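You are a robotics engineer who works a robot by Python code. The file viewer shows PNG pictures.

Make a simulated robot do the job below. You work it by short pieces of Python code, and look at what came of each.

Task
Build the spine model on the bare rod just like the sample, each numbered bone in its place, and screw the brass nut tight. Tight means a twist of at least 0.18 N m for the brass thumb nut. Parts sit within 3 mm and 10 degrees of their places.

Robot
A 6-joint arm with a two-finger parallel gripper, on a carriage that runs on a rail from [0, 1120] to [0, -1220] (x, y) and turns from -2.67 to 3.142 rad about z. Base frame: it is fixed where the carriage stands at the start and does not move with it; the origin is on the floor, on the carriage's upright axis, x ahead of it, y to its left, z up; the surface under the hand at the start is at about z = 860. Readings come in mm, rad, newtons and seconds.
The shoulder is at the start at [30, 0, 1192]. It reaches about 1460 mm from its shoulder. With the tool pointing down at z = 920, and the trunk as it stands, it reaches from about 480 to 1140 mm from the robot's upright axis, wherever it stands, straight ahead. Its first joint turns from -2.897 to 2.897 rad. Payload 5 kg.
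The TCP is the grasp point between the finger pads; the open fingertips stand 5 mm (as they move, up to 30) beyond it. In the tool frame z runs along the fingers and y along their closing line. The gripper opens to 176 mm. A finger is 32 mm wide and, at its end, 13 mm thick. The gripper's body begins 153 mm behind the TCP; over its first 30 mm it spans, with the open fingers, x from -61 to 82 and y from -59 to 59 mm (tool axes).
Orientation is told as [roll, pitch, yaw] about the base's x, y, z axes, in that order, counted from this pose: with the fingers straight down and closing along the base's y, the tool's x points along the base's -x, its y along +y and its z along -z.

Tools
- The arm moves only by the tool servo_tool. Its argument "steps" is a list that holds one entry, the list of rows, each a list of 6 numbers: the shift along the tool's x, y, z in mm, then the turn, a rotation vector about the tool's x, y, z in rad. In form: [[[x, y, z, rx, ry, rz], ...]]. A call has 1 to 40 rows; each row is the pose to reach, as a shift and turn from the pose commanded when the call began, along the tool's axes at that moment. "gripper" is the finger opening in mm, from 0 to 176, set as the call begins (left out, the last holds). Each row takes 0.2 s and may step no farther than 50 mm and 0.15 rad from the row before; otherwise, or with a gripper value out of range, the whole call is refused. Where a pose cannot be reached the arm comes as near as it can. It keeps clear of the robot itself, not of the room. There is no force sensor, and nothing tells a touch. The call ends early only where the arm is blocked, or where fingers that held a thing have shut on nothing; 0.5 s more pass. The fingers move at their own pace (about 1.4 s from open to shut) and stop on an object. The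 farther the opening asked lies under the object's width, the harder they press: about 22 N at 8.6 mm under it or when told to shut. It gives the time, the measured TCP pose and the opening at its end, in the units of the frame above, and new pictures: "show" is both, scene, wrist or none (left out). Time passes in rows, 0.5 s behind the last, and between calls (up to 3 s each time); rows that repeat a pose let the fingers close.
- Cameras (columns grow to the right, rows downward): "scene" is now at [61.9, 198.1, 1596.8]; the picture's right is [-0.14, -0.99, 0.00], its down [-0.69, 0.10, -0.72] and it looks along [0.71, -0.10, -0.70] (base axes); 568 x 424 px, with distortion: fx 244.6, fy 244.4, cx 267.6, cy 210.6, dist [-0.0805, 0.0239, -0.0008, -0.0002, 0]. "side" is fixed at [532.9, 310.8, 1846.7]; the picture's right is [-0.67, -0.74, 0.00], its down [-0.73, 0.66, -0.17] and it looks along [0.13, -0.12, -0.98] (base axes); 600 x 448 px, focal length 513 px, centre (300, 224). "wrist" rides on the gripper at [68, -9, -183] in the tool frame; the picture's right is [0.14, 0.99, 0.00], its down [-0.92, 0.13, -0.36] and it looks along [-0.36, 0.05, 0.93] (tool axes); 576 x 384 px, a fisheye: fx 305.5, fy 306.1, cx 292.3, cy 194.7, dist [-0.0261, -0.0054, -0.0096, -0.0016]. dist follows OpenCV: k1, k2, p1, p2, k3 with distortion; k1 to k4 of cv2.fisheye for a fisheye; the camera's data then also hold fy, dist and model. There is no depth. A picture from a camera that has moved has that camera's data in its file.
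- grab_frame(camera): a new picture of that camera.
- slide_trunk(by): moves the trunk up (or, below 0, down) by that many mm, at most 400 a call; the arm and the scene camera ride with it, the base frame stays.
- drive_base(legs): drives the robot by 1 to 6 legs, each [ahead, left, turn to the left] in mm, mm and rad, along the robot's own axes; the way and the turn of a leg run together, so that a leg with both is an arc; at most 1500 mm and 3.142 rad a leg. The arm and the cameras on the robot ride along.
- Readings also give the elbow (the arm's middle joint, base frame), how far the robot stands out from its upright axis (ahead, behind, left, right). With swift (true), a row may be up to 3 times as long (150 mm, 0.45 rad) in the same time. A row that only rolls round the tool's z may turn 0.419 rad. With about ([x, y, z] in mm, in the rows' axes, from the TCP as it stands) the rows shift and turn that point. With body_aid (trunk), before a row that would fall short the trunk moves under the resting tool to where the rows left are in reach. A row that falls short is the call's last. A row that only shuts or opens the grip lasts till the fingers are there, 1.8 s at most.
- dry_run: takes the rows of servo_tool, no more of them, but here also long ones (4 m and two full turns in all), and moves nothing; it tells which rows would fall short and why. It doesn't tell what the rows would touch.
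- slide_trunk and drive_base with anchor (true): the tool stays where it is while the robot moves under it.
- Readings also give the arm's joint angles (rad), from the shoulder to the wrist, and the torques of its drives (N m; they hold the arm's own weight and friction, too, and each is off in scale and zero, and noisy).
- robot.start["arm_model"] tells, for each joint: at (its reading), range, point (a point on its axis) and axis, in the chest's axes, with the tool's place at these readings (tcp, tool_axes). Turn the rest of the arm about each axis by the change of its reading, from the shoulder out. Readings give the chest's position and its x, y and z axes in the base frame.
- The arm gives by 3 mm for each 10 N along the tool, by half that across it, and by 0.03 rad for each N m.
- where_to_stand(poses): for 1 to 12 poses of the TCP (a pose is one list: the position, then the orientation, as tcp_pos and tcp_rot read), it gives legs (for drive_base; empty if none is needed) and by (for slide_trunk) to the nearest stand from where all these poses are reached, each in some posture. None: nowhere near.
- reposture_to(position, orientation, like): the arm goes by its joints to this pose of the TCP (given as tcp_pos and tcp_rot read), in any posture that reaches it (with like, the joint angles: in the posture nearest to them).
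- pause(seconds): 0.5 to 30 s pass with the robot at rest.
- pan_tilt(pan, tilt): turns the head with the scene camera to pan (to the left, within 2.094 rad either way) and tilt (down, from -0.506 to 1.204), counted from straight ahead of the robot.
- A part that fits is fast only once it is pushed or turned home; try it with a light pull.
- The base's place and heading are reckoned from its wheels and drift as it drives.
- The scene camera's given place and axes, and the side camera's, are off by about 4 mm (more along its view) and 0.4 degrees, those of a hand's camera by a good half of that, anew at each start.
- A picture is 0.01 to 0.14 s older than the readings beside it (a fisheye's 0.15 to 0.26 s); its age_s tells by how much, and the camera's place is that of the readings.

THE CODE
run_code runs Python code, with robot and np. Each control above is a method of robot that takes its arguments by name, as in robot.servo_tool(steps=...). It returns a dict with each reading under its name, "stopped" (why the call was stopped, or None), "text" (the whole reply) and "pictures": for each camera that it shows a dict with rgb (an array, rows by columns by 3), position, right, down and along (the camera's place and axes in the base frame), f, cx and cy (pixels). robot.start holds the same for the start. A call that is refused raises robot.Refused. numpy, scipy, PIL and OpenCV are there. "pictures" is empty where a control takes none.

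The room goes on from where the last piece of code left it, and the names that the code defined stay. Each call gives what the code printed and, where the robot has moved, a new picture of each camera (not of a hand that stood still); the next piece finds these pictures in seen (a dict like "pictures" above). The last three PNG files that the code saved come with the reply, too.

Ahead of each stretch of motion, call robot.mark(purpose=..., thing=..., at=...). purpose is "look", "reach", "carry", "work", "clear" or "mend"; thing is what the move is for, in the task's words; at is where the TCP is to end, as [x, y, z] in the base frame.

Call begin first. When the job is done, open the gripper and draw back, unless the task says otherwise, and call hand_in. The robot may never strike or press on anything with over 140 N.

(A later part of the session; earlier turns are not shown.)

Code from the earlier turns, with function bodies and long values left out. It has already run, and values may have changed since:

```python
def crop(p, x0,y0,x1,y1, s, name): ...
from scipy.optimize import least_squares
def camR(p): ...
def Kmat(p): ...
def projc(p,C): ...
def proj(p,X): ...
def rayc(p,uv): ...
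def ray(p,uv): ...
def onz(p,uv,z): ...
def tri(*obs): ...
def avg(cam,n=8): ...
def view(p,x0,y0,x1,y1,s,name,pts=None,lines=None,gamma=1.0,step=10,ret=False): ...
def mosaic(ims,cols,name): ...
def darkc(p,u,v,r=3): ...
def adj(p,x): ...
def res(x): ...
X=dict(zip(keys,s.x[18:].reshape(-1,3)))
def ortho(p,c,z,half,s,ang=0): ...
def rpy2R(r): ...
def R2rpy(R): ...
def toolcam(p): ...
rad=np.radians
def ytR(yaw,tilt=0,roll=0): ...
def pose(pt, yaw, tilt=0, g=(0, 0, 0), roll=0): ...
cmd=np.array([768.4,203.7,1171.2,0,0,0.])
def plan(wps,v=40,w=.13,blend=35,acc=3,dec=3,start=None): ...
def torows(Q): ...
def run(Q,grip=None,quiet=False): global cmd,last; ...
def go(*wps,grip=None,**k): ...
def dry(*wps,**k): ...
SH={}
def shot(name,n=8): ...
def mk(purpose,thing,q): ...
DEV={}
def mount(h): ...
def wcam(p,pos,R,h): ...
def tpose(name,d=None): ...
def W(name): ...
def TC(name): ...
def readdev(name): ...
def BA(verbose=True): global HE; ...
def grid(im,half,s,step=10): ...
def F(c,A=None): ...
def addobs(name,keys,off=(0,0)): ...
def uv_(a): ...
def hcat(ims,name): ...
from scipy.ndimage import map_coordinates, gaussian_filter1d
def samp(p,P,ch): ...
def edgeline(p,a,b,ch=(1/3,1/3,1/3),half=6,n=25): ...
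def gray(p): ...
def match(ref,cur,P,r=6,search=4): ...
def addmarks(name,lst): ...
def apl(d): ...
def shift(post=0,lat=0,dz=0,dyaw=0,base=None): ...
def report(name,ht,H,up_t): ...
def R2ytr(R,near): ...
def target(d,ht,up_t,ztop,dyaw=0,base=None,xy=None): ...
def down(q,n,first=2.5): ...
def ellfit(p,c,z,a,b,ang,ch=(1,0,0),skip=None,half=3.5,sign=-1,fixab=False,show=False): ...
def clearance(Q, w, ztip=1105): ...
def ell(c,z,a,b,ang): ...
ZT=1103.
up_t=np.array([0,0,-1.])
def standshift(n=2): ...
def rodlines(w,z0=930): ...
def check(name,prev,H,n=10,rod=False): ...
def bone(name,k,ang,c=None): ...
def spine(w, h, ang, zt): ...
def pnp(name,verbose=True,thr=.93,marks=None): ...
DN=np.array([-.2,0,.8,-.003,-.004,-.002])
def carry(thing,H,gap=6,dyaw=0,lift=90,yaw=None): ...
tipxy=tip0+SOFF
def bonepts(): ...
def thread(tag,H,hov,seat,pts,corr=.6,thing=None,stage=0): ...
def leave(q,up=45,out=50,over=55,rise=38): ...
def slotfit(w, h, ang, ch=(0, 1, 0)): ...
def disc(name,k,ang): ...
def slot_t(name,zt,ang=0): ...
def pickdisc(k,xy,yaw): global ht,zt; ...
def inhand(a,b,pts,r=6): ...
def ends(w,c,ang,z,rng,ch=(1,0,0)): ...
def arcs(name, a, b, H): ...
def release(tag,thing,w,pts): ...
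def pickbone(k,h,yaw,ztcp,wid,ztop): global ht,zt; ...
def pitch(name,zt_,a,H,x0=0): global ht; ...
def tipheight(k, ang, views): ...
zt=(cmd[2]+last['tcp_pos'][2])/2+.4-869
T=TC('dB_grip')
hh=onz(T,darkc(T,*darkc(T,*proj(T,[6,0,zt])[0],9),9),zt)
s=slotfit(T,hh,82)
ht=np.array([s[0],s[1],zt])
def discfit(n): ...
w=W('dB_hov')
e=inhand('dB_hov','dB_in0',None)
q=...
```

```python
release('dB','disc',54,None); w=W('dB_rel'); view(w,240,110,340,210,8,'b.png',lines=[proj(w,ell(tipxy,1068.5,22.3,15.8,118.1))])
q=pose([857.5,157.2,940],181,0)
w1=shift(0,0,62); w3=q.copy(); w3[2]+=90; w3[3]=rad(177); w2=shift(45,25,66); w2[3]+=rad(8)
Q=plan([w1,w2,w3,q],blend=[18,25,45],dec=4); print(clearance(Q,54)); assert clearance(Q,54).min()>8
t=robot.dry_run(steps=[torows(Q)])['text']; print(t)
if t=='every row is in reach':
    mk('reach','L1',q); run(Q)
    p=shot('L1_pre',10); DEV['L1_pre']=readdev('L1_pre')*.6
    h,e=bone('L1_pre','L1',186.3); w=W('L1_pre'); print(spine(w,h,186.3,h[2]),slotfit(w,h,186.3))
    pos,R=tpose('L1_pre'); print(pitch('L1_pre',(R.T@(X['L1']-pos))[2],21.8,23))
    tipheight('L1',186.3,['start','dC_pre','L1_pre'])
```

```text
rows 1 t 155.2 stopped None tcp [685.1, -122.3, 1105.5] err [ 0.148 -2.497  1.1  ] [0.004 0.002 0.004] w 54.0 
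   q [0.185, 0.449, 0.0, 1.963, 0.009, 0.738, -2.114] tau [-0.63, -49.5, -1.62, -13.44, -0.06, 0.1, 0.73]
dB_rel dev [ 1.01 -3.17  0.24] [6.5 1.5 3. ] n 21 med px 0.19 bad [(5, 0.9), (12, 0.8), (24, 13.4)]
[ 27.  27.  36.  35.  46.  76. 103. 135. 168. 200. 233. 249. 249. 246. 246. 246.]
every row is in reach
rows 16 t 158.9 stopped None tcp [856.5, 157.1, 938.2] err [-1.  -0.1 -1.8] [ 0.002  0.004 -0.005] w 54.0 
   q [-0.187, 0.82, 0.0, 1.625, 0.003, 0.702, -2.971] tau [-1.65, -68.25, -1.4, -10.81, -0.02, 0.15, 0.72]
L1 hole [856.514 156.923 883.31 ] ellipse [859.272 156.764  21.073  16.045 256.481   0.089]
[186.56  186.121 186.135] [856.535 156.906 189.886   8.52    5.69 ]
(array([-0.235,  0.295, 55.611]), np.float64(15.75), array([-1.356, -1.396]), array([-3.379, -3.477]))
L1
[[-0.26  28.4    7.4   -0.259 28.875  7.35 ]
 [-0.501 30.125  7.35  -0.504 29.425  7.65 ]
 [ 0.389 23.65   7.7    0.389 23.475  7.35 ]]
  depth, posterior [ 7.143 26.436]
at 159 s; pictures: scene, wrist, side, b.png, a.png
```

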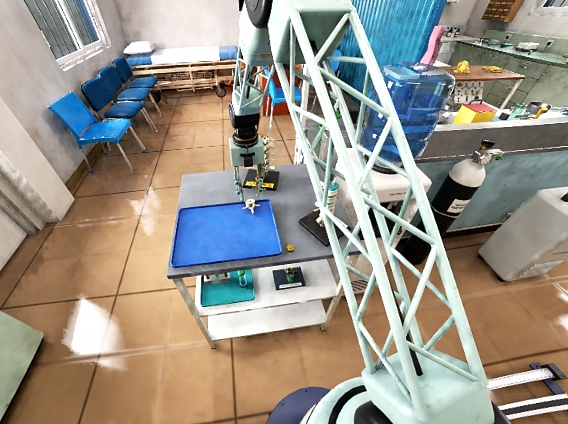

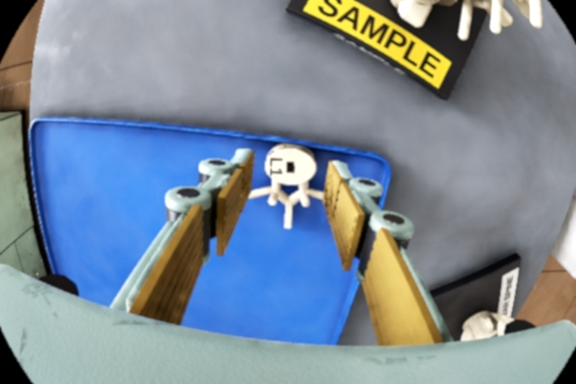

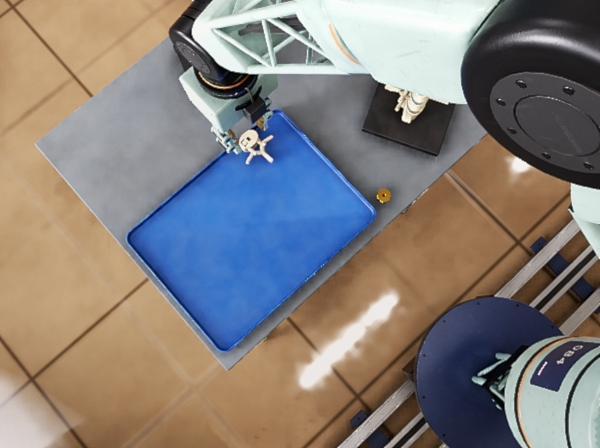

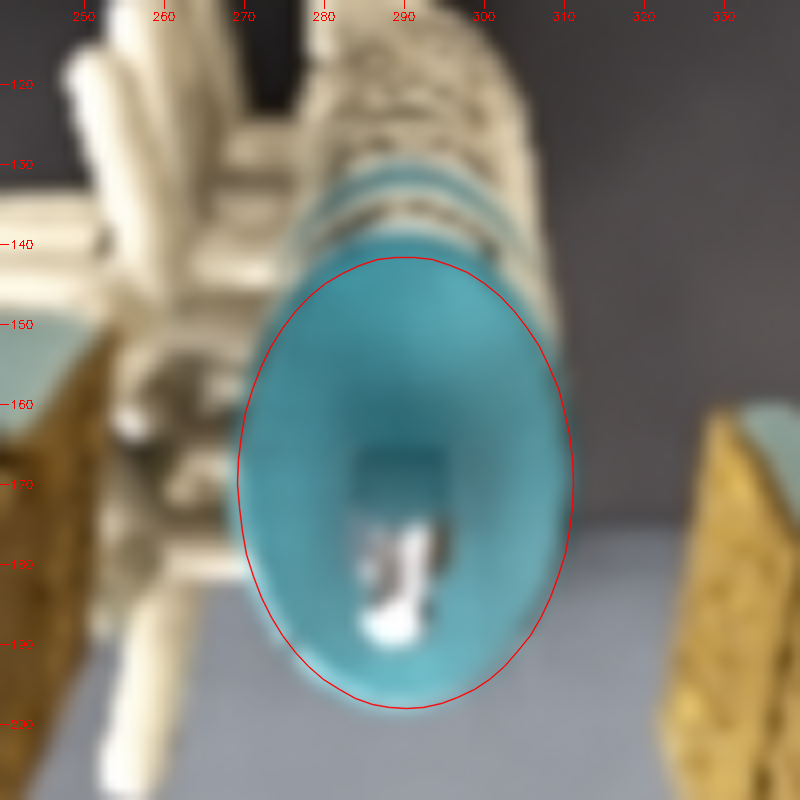

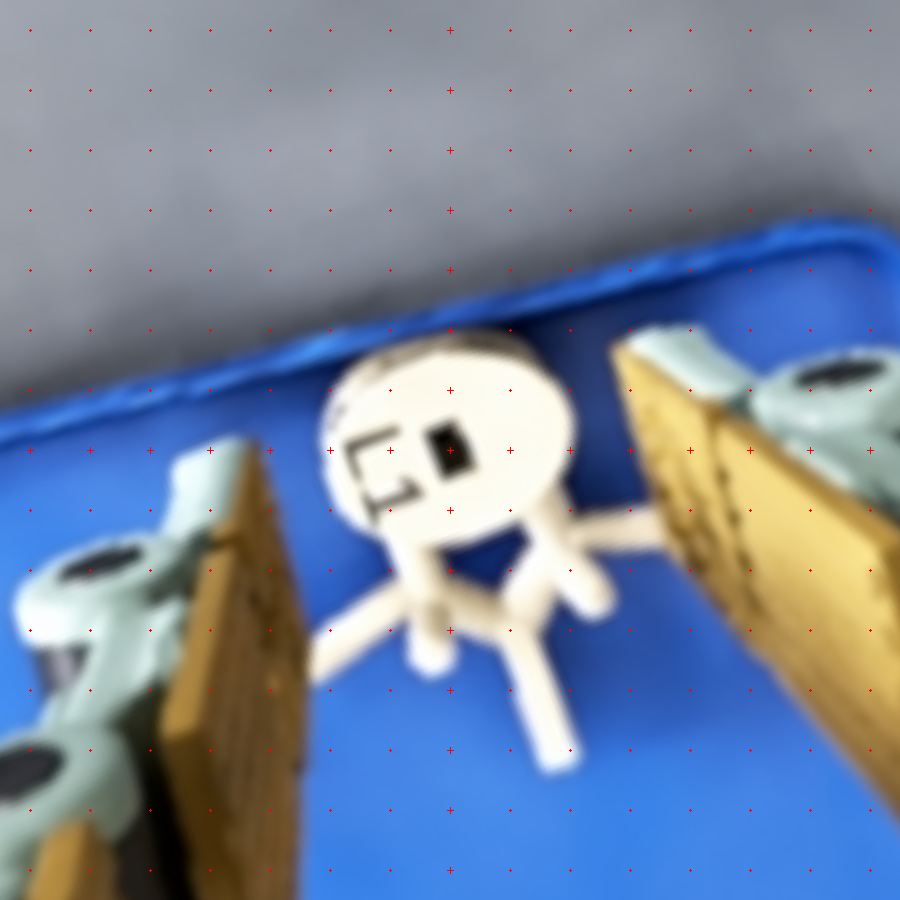

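```python
q=pose([857.3,157.0,904.5],181.5,0); mk('reach','L1',q); go(q,v=18,acc=2,dec=3)
shot('L1_at',4); run([cmd],grip=30); shot('L1_grip',8)
zt=(cmd[2]+last['tcp_pos'][2])/2-883.2; ht,s=slot_t('L1_grip',zt,-5); a=spine(TC('L1_grip'),ht,175.3,zt+16); dy=np.median(a)-180
def bonepts(): return [ht+np.r_[13*uv_(dy-90),0],ht+np.r_[56*uv_(dy+180),7]]
print(ht,s,a,inhand('L1_at','L1_grip',bonepts()).tolist())
hcat([view(SH['L1_at'],225,140,355,280,5,'',ret=True),view(SH['L1_grip'],225,140,355,280,5,'',ret=True)],'b.png')
if 39<last['width']<46 and -8<dy<-1:
    carry('L1',23,gap=7,dyaw=dy); print(np.median(standshift(),0)); check('L1_hov',None,23,rod=True); print(inhand('L1_grip','L1_hov',bonepts()),arcs('L1_hov',21.5,15.6,23))
```

```text
rows 4 t 159.9 stopped None tcp [857.2, 157.5, 903.4] err [-0.1  0.5 -1.1] [ 0.001  0.003 -0.006] w 54.0 
   q [-0.187, 0.859, 0.0, 1.627, 0.003, 0.66, -2.979] tau [-1.28, -69.47, -1.3, -12.42, -0.07, 0.29, 0.66]
rows 1 t 160.7 stopped None tcp [857.0, 156.2, 904.3] err [-0.3 -0.8 -0.2] [0.002 0.004 0.003] w 41.9 
   q [-0.187, 0.859, 0.0, 1.628, 0.003, 0.658, -2.988] tau [-0.1, -70.08, -2.88, -11.74, 0.01, -0.01, 0.9]
[-1.328 -0.25  21.2  ] [-1.328 -0.25  -3.077  9.05   5.941] [176.081 175.927 175.823] [[0.21, -0.21, 0.98], [-0.37, 0.44, 1.0]]
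rows 30 t 167.0 stopped None tcp [684.1, -124.9, 1153.2] err [-1.218 -0.126 -0.2  ] [0.002 0.    0.003] w 41.9 
   q [0.19, 0.396, 0.0, 1.922, 0.003, 0.827, -0.614] tau [-2.59, -49.03, -3.1, -13.86, -0.07, 0.61, 0.84]
[-0.55   0.645  1.   ]
L1_hov dev [-1.02 -0.12  0.63] [-2.7 -2.7  0.7] n 22 med px 0.24 bad [(24, 0.8), (36, 2.7)]
  top z 1132.8 bottom z 1109.8 rod-top [ 0.6 -0.7] rod-bottom [ 0.62 -0.72] tip px [288.2 170.3]
[[ 0.03 -0.32  0.99]
 [ 0.6   0.67  0.99]] [-0.117  0.834]
at 167 s; pictures: scene, wrist, side, b.png, a.png
```

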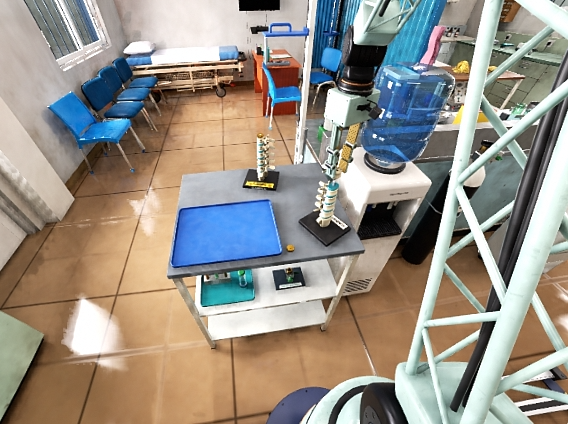

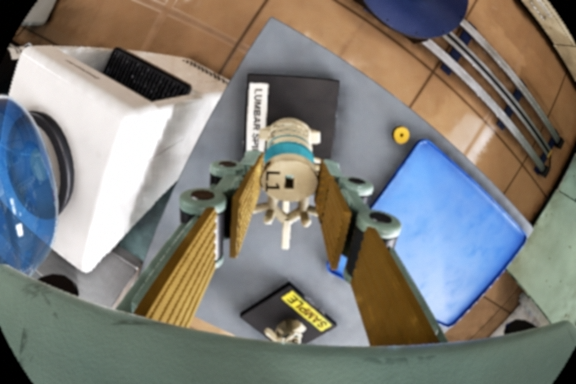

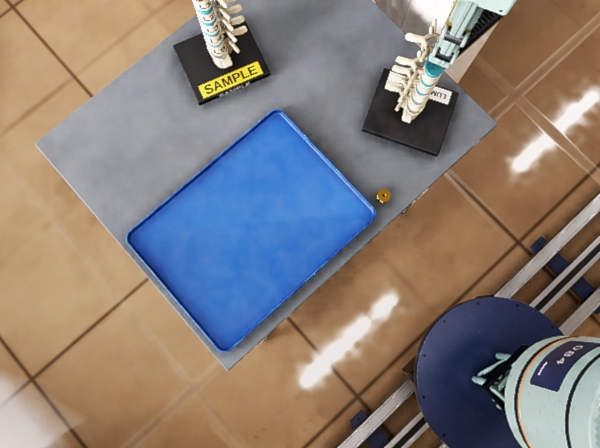

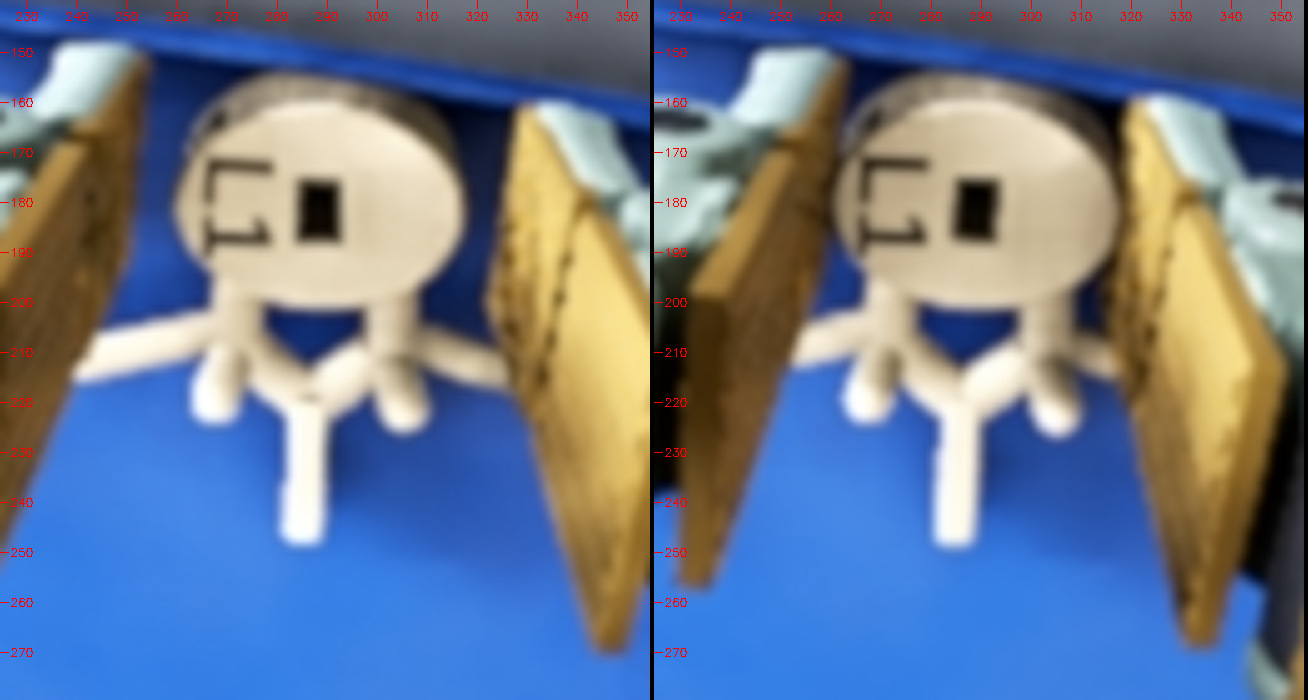

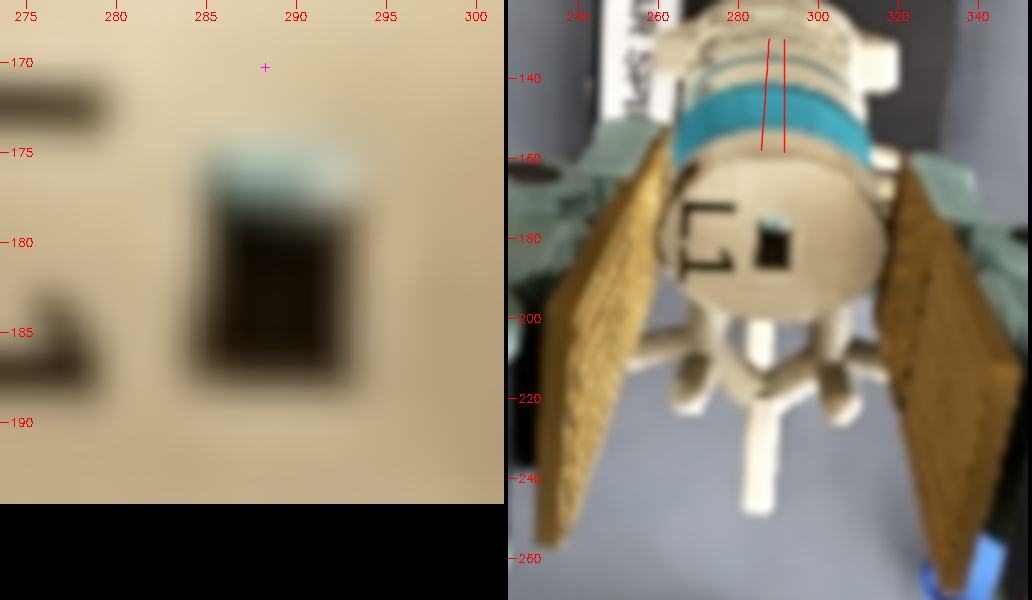

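```python
q=shift(.3,-.35,-16); down(q,4,2.5); check('L1_in0','L1_hov',23,n=6); e=inhand('L1_hov','L1_in0',bonepts()); print(e)
if np.abs(e[0,:2]).max()<.8 and DEV['L1_in0'][2]<3.5:
    q=target(DN,ht,up_t,1069+23); mk('carry','L1',q); c=cmd.copy(); run([c+(q-c)*t for t in (.2,.45,.7,.9,1)])
    check('L1_seat','L1_in0',23,n=6); e=inhand('L1_hov','L1_seat',bonepts()); print(e)
    if np.abs(e[0,:2]).max()<.8 and DEV['L1_seat'][2]<4.5:
        release('L1','L1',52,bonepts()); w=W('L1_rel'); view(w,240,130,340,250,8,'b.png',pts=proj(w,tipxy),lines=[proj(w,ell(tipxy,1091.5,21.3,15.2,118.1))])
hcat([view(SH['dB_grip'],165,33,215,83,10,'',ret=True),view(SH['dA_pre'],325,185,365,225,12,'',ret=True,gamma=1.5),view(SH['dD_pre'],95,212,135,252,12,'',ret=True)],'c.png')
```

```text
rows 4 t 168.2 stopped None tcp [686.9, -125.9, 1137.7] err [ 1.152 -0.958  0.3  ] [0.002 0.    0.003] w 41.9 
   q [0.19, 0.417, 0.0, 1.934, 0.003, 0.796, -0.616] tau [-1.54, -48.84, -3.17, -13.95, -0.06, 0.23, 0.75]
L1_in0 dev [ 0.5  -1.19 -0.49] [-1.4 -1.   0.5] n 22 med px 0.24 bad [(36, 1.4)]
  top z 1115.7 bottom z 1092.7 rod-top [-0.52  1.26] rod-bottom [-0.48  1.2 ] tip px [290.7 175.6]
[[ 0.01  0.02  1.  ]
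 [-0.04  0.04  1.  ]]
rows 5 t 169.6 stopped None tcp [684.6, -125.8, 1112.1] err [-0.718 -1.026 -0.3  ] [-0.    -0.001  0.003] w 41.9 
   q [0.19, 0.438, 0.0, 1.958, 0.003, 0.747, -0.614] tau [-1.46, -48.93, -1.66, -13.63, -0.15, 0.23, 0.77]
L1_seat dev [-0.13 -0.64 -0.2 ] [-1.9 -3.6  0.5] n 22 med px 0.23 bad []
  top z 1091.0 bottom z 1068.0 rod-top [0.03 0.17] rod-bottom [0.03 0.14] tip px [289.  187.5]
[[-0.04  0.04  1.  ]
 [-0.03  0.06  1.  ]]
rows 1 t 170.1 stopped None tcp [684.6, -125.7, 1112.2] err [-0.718 -0.926 -0.2  ] [-0.    -0.001  0.003] w 51.5 
   q [0.19, 0.438, 0.0, 1.958, 0.003, 0.749, -0.614] tau [-1.68, -48.34, -3.91, -11.94, -0.27, 0.47, 0.65]
L1_rel dev [-0.22 -0.65 -0.48] [-1.8 -3.9  0.6] n 22 med px 0.22 bad [(24, 0.6)]
  settled by about -1.0 mm; top z 1090.0 [ 0.02 -0.45]
at 170 s; pictures: scene, wrist, side, a.png, b.png, c.png
```

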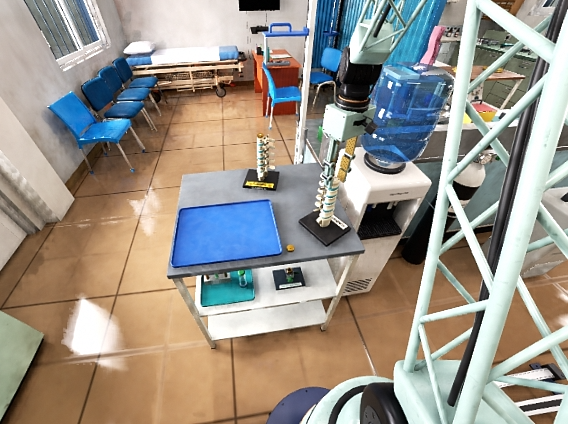

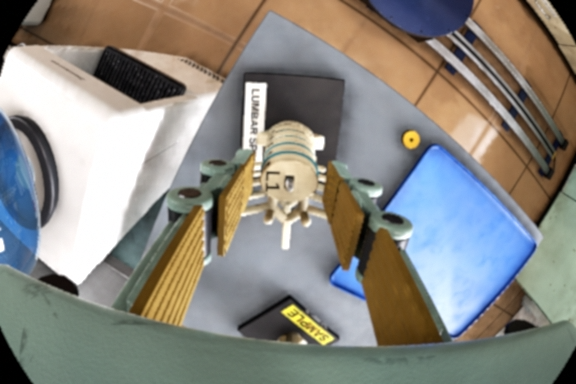

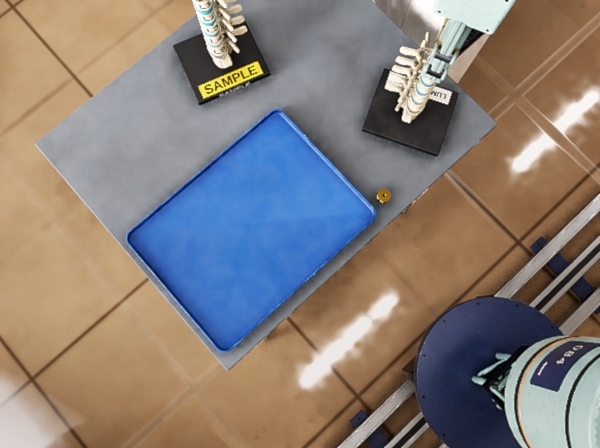

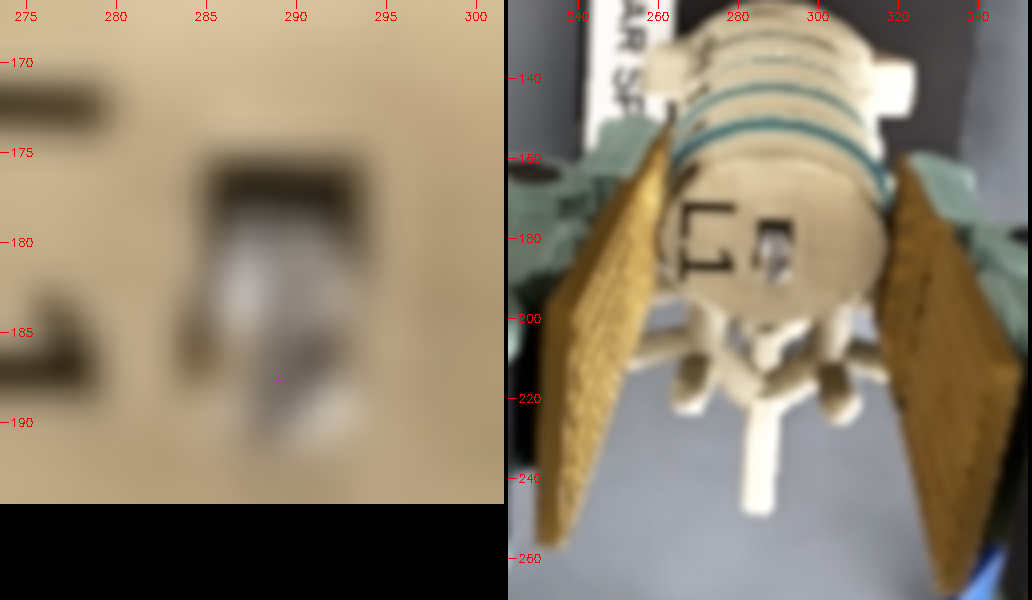

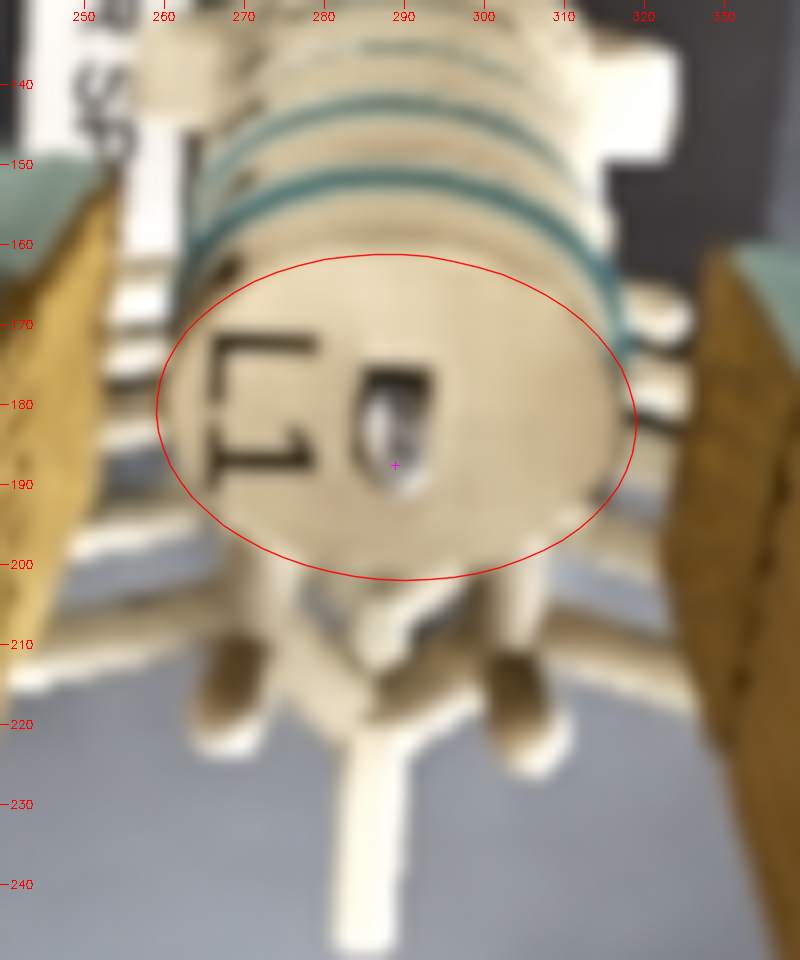

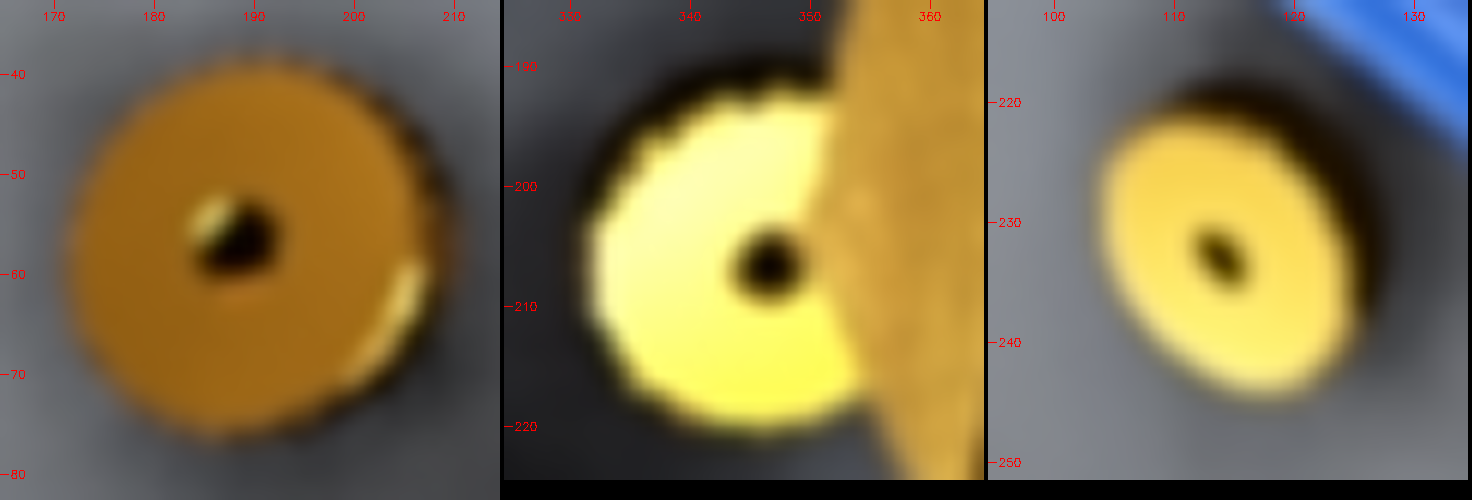

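```python
ims=[]
for n in ['L1_at','L1_pre','dC_pre','L5_pre','dA_at','L2_pre']:
    if n not in DEV: DEV[n]=readdev(n)*.6
    w=W(n); c=X['L1']; r=int(6*305/np.linalg.norm(c-w['position'])+1); hh=onz(w,darkc(w,*darkc(w,*proj(w,c)[0],r),r),c[2])
    cc=hh+np.r_[30*uv_(186.3),0]; sl=(cc-w['position'])[:2]/(w['position'][2]-c[2])
    ims.append(grid(ortho(w,cc,c[2]+3,28,8,rad(276.3)),28,8,5)); print(n,sl@uv_(276.3),sl@uv_(186.3))
mosaic(ims,3,'a.png')
hcat([grid(ortho(TC(n),[8,y],29,20,12,rad(90)),20,12,5) for n,y in [('dB_grip',-25),('dB_grip',25)]],'b.png')
for n in ['dB_grip','dB_pre','dC_pre']:
    if n not in DEV: DEV[n]=readdev(n)*.6
    print(ellfit(W(n),X['nut'],866.3,13.7,13.7,0,ch=(1,0,-1),fixab=True))
```

```text
L1_at 0.005892863834471252 0.49087041432524225
L1_pre 0.006155650050685591 0.4159509531712724
dC_pre -0.21181389455116867 -0.5015855608447692
L5_pre 0.999929341904908 0.05561343100880042
dA_at -0.916941316184911 -0.7812337731780387
L2_pre 0.9870489348317423 0.7999698902368638
[598.175  34.906  13.533  13.533 373.71    0.074]
[597.469  34.132  13.677  13.677 543.935   0.113]
[ 598.651   34.012   14.048   14.048 6590.989    0.111]
at 170 s; pictures: a.png, b.png
```

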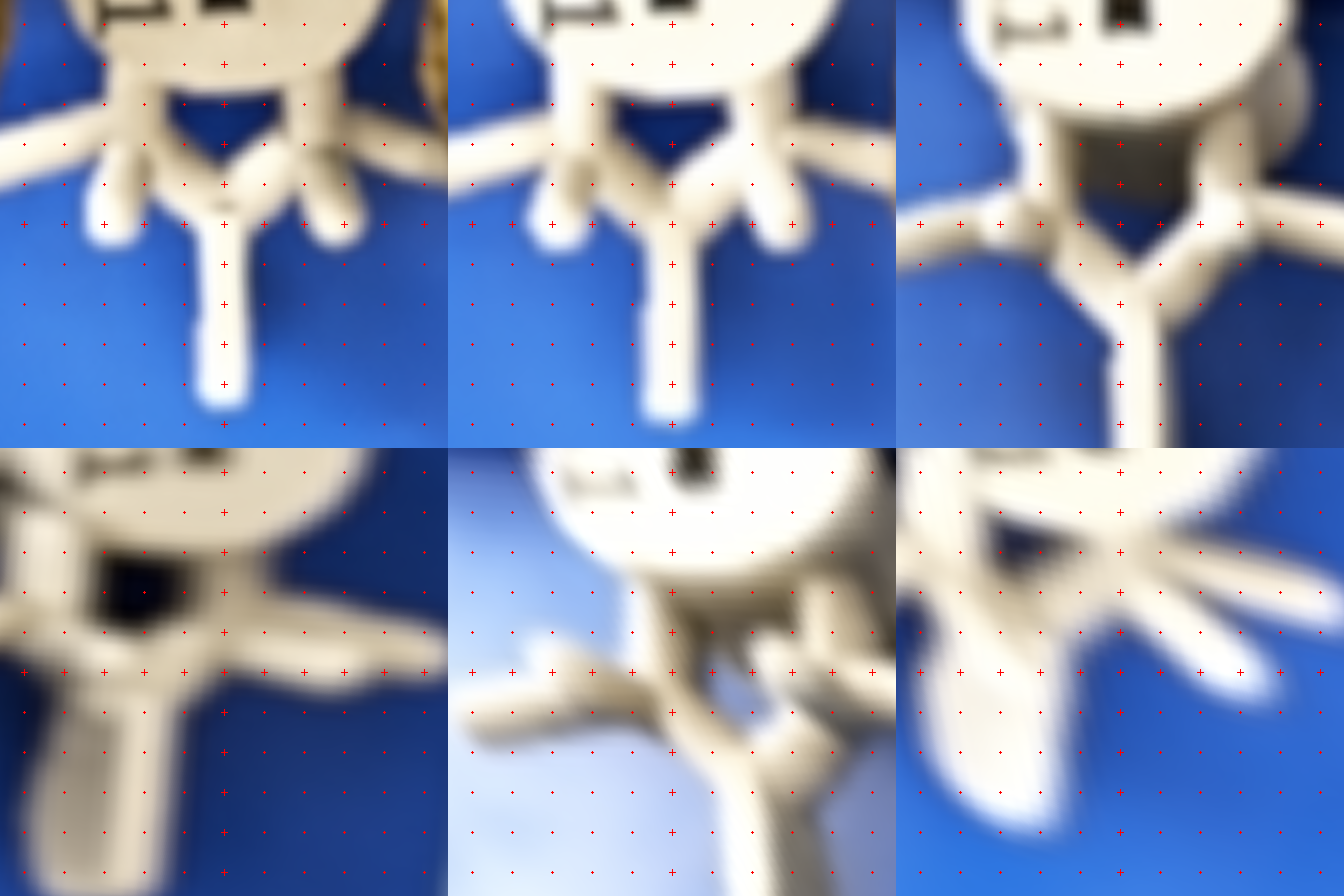

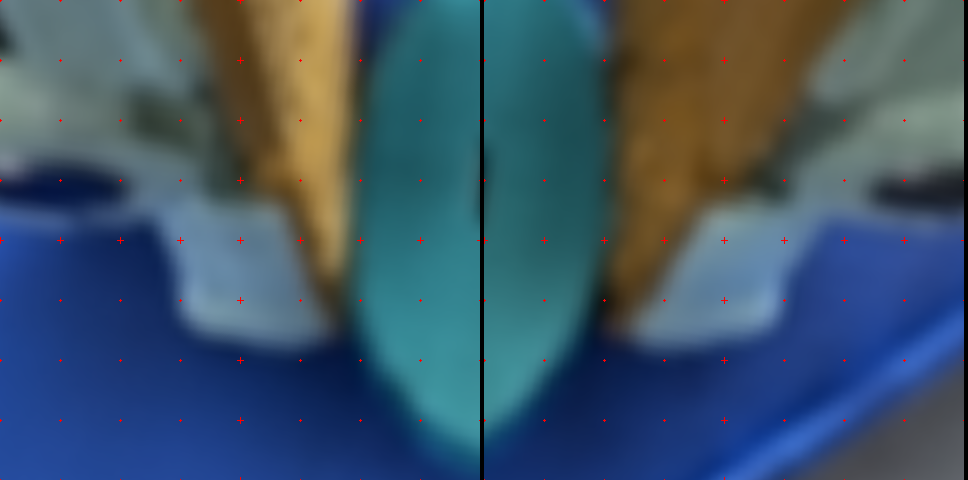

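```python
q=pose([597.5,34.2,925],95,0)
w1=shift(0,0,42); w3=q.copy(); w3[2]+=130; w3[3]=rad(88); w2=shift(-5,55,46); w2[3]+=rad(10)
Q=plan([w1,w2,w3,q],blend=[12,25,45],dec=4); print(clearance(Q,52),Q[:,:3].round()); assert clearance(Q,52).min()>8
mk('reach','brass nut',q); run(Q)
p=shot('N_pre',10); DEV['N_pre']=readdev('N_pre')*.6
obs=[]
for n in ['N_pre','dB_pre','dC_pre','dD_pre','S_mid','dB_hov','dA_hov','start']:
    w=W(n); e=ellfit(w,X['nut'],866.3,13.7,13.7,0,ch=(1,0,-1),fixab=True); obs.append((w,proj(w,[e[0],e[1],866.3])[0])); print(n,e[[0,1,2,5]],((X['nut']-w['position'])/(w['position'][2]-866))[:2])
print(tri(*obs))
view(p,250,130,330,200,12,'a.png')
```

```text
[ 25.  26.  21.  24.  34.  49.  59.  73.  93. 113. 133. 118.  96.  86.  83.  83.] [[ 685. -125. 1121.]
 [ 685. -125. 1143.]
 [ 670. -102. 1156.]
 [ 654.  -76. 1153.]
 [ 645.  -60. 1141.]
 [ 638.  -45. 1127.]
 [ 630.  -30. 1114.]
 [ 623.  -15. 1100.]
 [ 615.   -0. 1086.]
 [ 607.   15. 1071.]
 [ 601.   28. 1046.]
 [ 598.   34. 1009.]
 [ 598.   34.  974.]
 [ 598.   34.  948.]
 [ 598.   34.  932.]
 [ 598.   34.  925.]]
rows 16 t 173.8 stopped None tcp [598.6, 34.4, 926.0] err [1.1 0.2 1. ] [-0.001 -0.003 -0.001] w 52.2 
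   q [-0.063, 0.602, 0.0, 2.281, -0.01, 0.257, -1.585] tau [0.12, -49.58, -2.36, -5.89, -0.04, 0.42, 0.73]
N_pre [597.269  35.161  14.017   0.083] [-0.06   0.275]
dB_pre [597.469  34.132  13.677   0.113] [ 0.144 -0.304]
dC_pre [598.651  34.012  14.048   0.111] [-0.458 -0.224]
dD_pre [598.331  34.574  14.098   0.166] [-0.223 -0.921]
S_mid [597.269  33.576  14.133   0.145] [-0.298  0.526]
dB_hov [597.912  33.194  14.424   0.151] [-0.26   0.474]
dA_hov [596.869  33.372  14.058   0.12 ] [-0.076  0.435]
start [597.295  34.767  14.037   0.163] [-0.21  -0.331]
(array([597.46 ,  34.095, 865.425]), [array([ 0.1, -1.5]), array([0.3, 0. ]), array([0.7, 0.6]), array([-0.4, -0.6]), array([-0.2,  0.3]), array([-0. ,  0.3]), array([-0.1,  0.4]), array([-0.3,  0.2])])
at 174 s; pictures: scene, wrist, side, a.png
```

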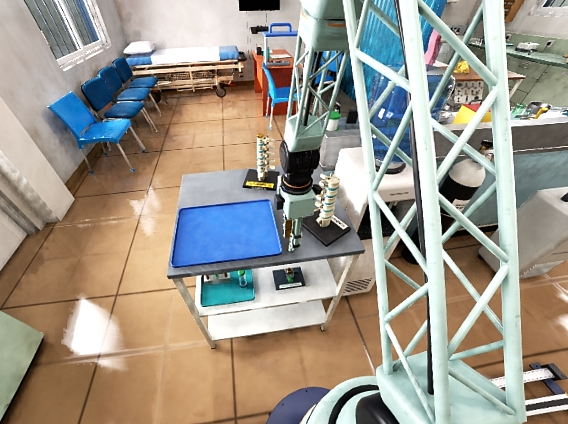

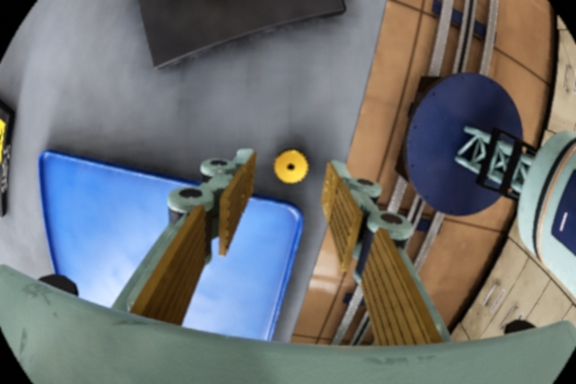

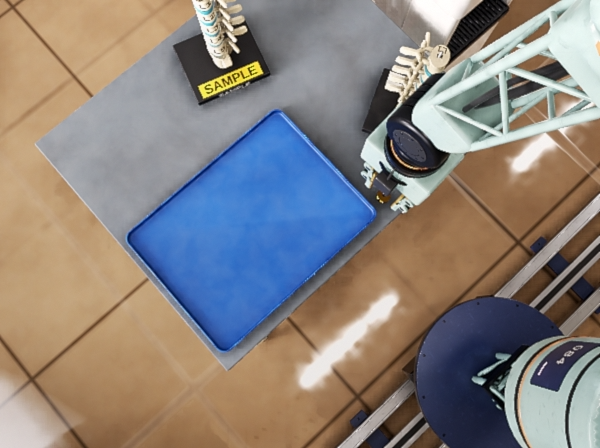

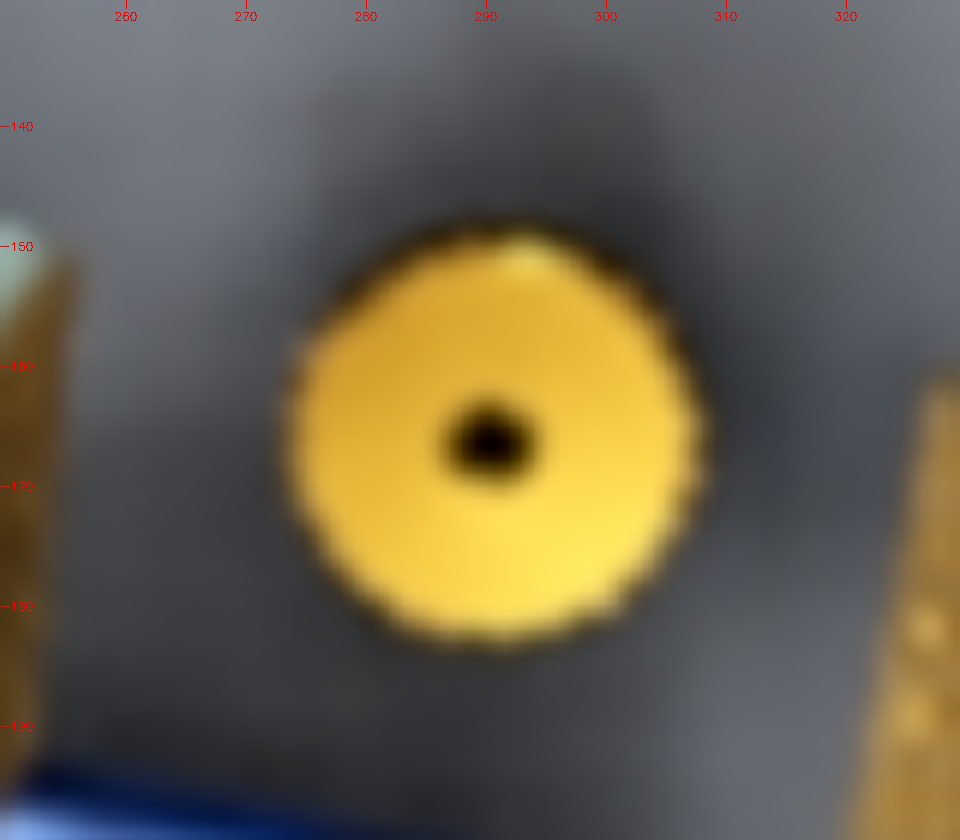

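```python
q=pose([597.3,34.7,889.7],95,0); mk('reach','brass nut',q); go(q,grip=38,v=14,acc=2,dec=3)
run([cmd],grip=15); shot('N_grip',10); DEV['N_grip']=readdev('N_grip')*.6
def nutfit(n,z,c=(0,0)):
    return ellfit(TC(n),c,z,14,14,0,ch=(1,0,-1),fixab=True,half=2.5,skip=lambda t:(abs(t-90)<22)|(abs(t-270)<22))
def circ(p,c,z,r,ch=(1,0,-1),skip=None,half=2.5,sign=-1):
    x=np.array([c[0],c[1],r],float); th=np.arange(0,360,3.)
    if skip is not None: th=th[~skip(th)]
    N=np.c_[np.cos(rad(th)),np.sin(rad(th))]
    for it in range(3):
        hh=half if it==0 else 1.5; s=np.arange(-hh-1,hh+1,.04); P=x[:2]+x[2]*N; Q=P[:,None]+N[:,None]*s[None,:,None]
        g=sign*gaussian_filter1d(samp(p,np.concatenate([Q,np.full(Q.shape[:2]+(1,),z)],2),ch),10,axis=1,order=1,mode='nearest'); g[:,np.abs(s)>hh]=-9
        E=P+N*s[g.argmax(1)][:,None]; wt=np.clip(g.max(1)/np.percentile(g.max(1),60),0,1)
        s_=least_squares(lambda y:wt*(np.linalg.norm(E-y[:2],axis=1)-y[2]),x,loss='cauchy',f_scale=.2); x=s_.x
    return np.r_[x,np.median(np.abs(s_.fun))]
def nutfit(n,z,c=(0,0)): return circ(TC(n),c,z,14,skip=lambda t:(abs(t-90)<22)|(abs(t-270)<22))
zt=(cmd[2]+last['tcp_pos'][2])/2+.3-866; print(zt,nutfit('N_grip',zt),onz(TC('N_grip'),darkc(SH['N_grip'],289,179,6),zt))
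view(SH['N_grip'],250,140,330,215,12,'a.png')
```

```text
rows 5 t 175.2 stopped None tcp [597.1, 34.1, 890.1] err [-0.2 -0.6  0.4] [-0.001 -0.003 -0.001] w 37.9 
   q [-0.063, 0.663, 0.0, 2.29, -0.014, 0.187, -1.581] tau [-2.52, -52.32, -1.28, -4.46, -0.19, 0.32, 0.67]
rows 1 t 176.0 stopped None tcp [597.0, 34.1, 889.9] err [-0.3 -0.6  0.2] [-0.001 -0.003 -0.001] w 25.5 
   q [-0.063, 0.663, 0.0, 2.29, -0.014, 0.187, -1.581] tau [-1.09, -51.61, -2.37, -6.35, 0.11, 0.39, 0.78]
24.09999999999991 [-1.168 -0.131 14.324  0.225] [-0.613  0.519 24.1  ]
at 176 s; pictures: scene, wrist, side, a.png
```

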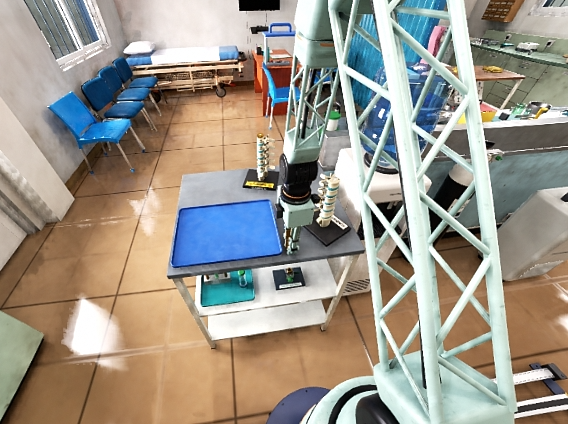

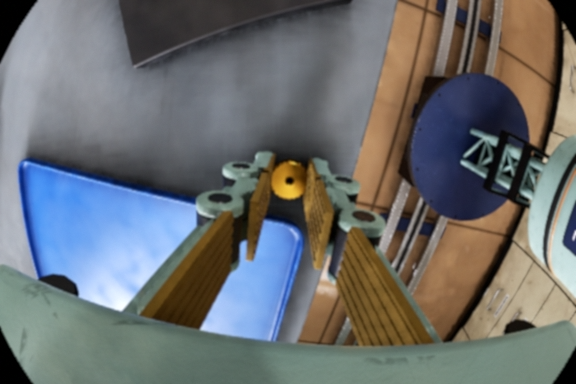

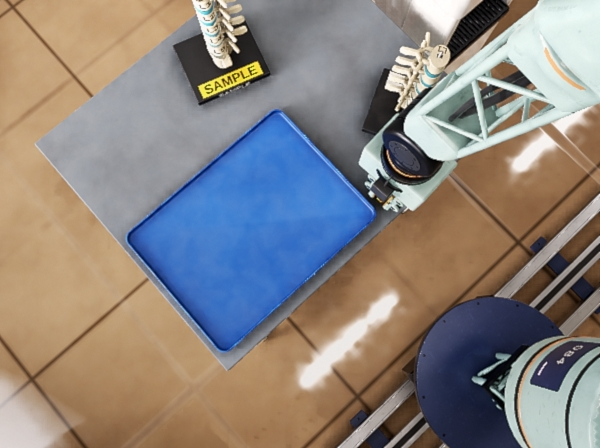

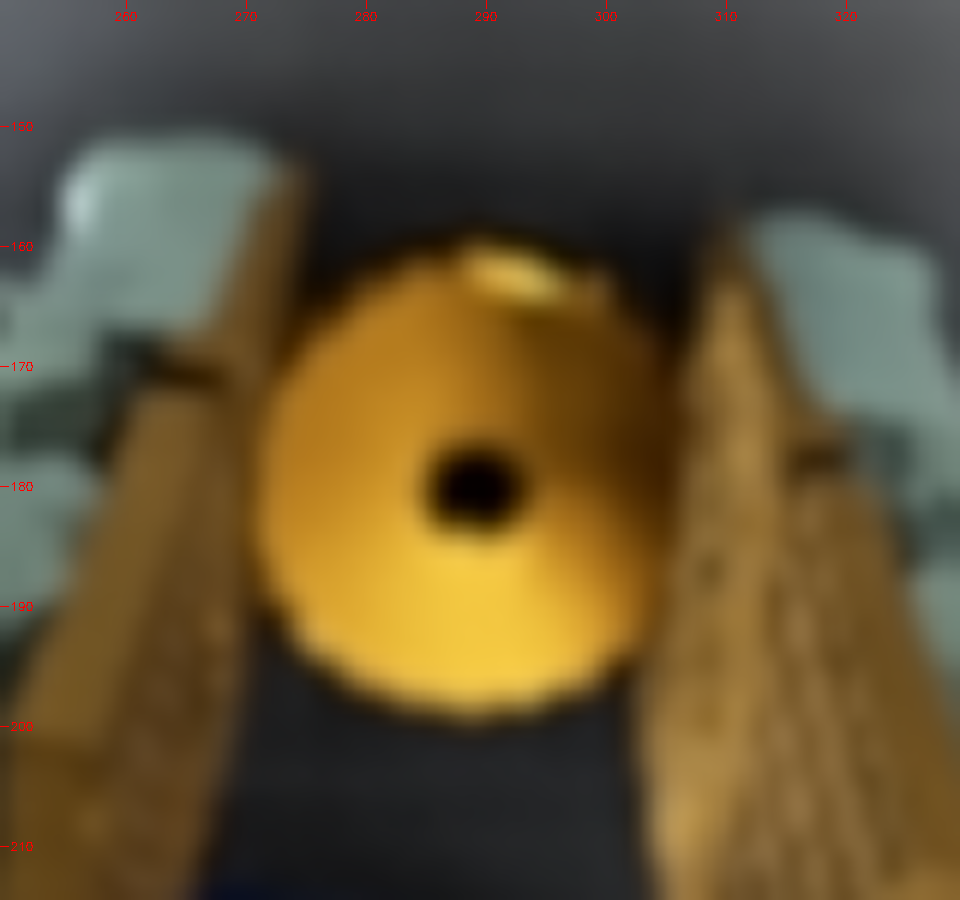

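```python
ht=onz(TC('N_grip'),(288.9,180.3),zt); print(ht)
q=target(DN,ht,up_t,ZT+10+5,base=pose([0,0,0],156,0)); print(robot.dry_run(steps=[torows([shift(0,0,200),q])])['text'])
carry('brass nut',10,gap=5,yaw=156,lift=170); print(np.median(standshift(),0)); check('N_hov',None,10,n=14)
w=W('N_hov'); view(w,240,125,340,225,9,'b.png',lines=[proj(w,ell(tipxy,1090.5,21,15.2,118.1))],pts=proj(w,tipxy)); print(nutfit('N_hov',zt))
```

```text
[-1.32  -0.258 24.1  ]
every row is in reach
rows 20 t 180.4 stopped None tcp [687.2, -127.0, 1142.1] err [-0.534 -1.761  0.8  ] [-0.     0.002  0.   ] w 25.5 
   q [0.192, 0.414, 0.0, 1.927, 0.005, 0.808, -2.92] tau [-1.47, -49.18, -3.46, -13.92, -0.01, 0.49, 0.74]
[-0.55   0.645  1.   ]
N_hov dev [ 0.97 -2.34  1.66] [ 3.7  3.3 -0.8] n 15 med px 0.21 bad []
  top z 1118.9 bottom z 1108.9 rod-top [-0.05  1.99] rod-bottom [-0.02  1.9 ] tip px [287.4 175.3]
[-1.255 -0.549 14.497  0.196]
at 180 s; pictures: scene, wrist, side, a.png, b.png
```

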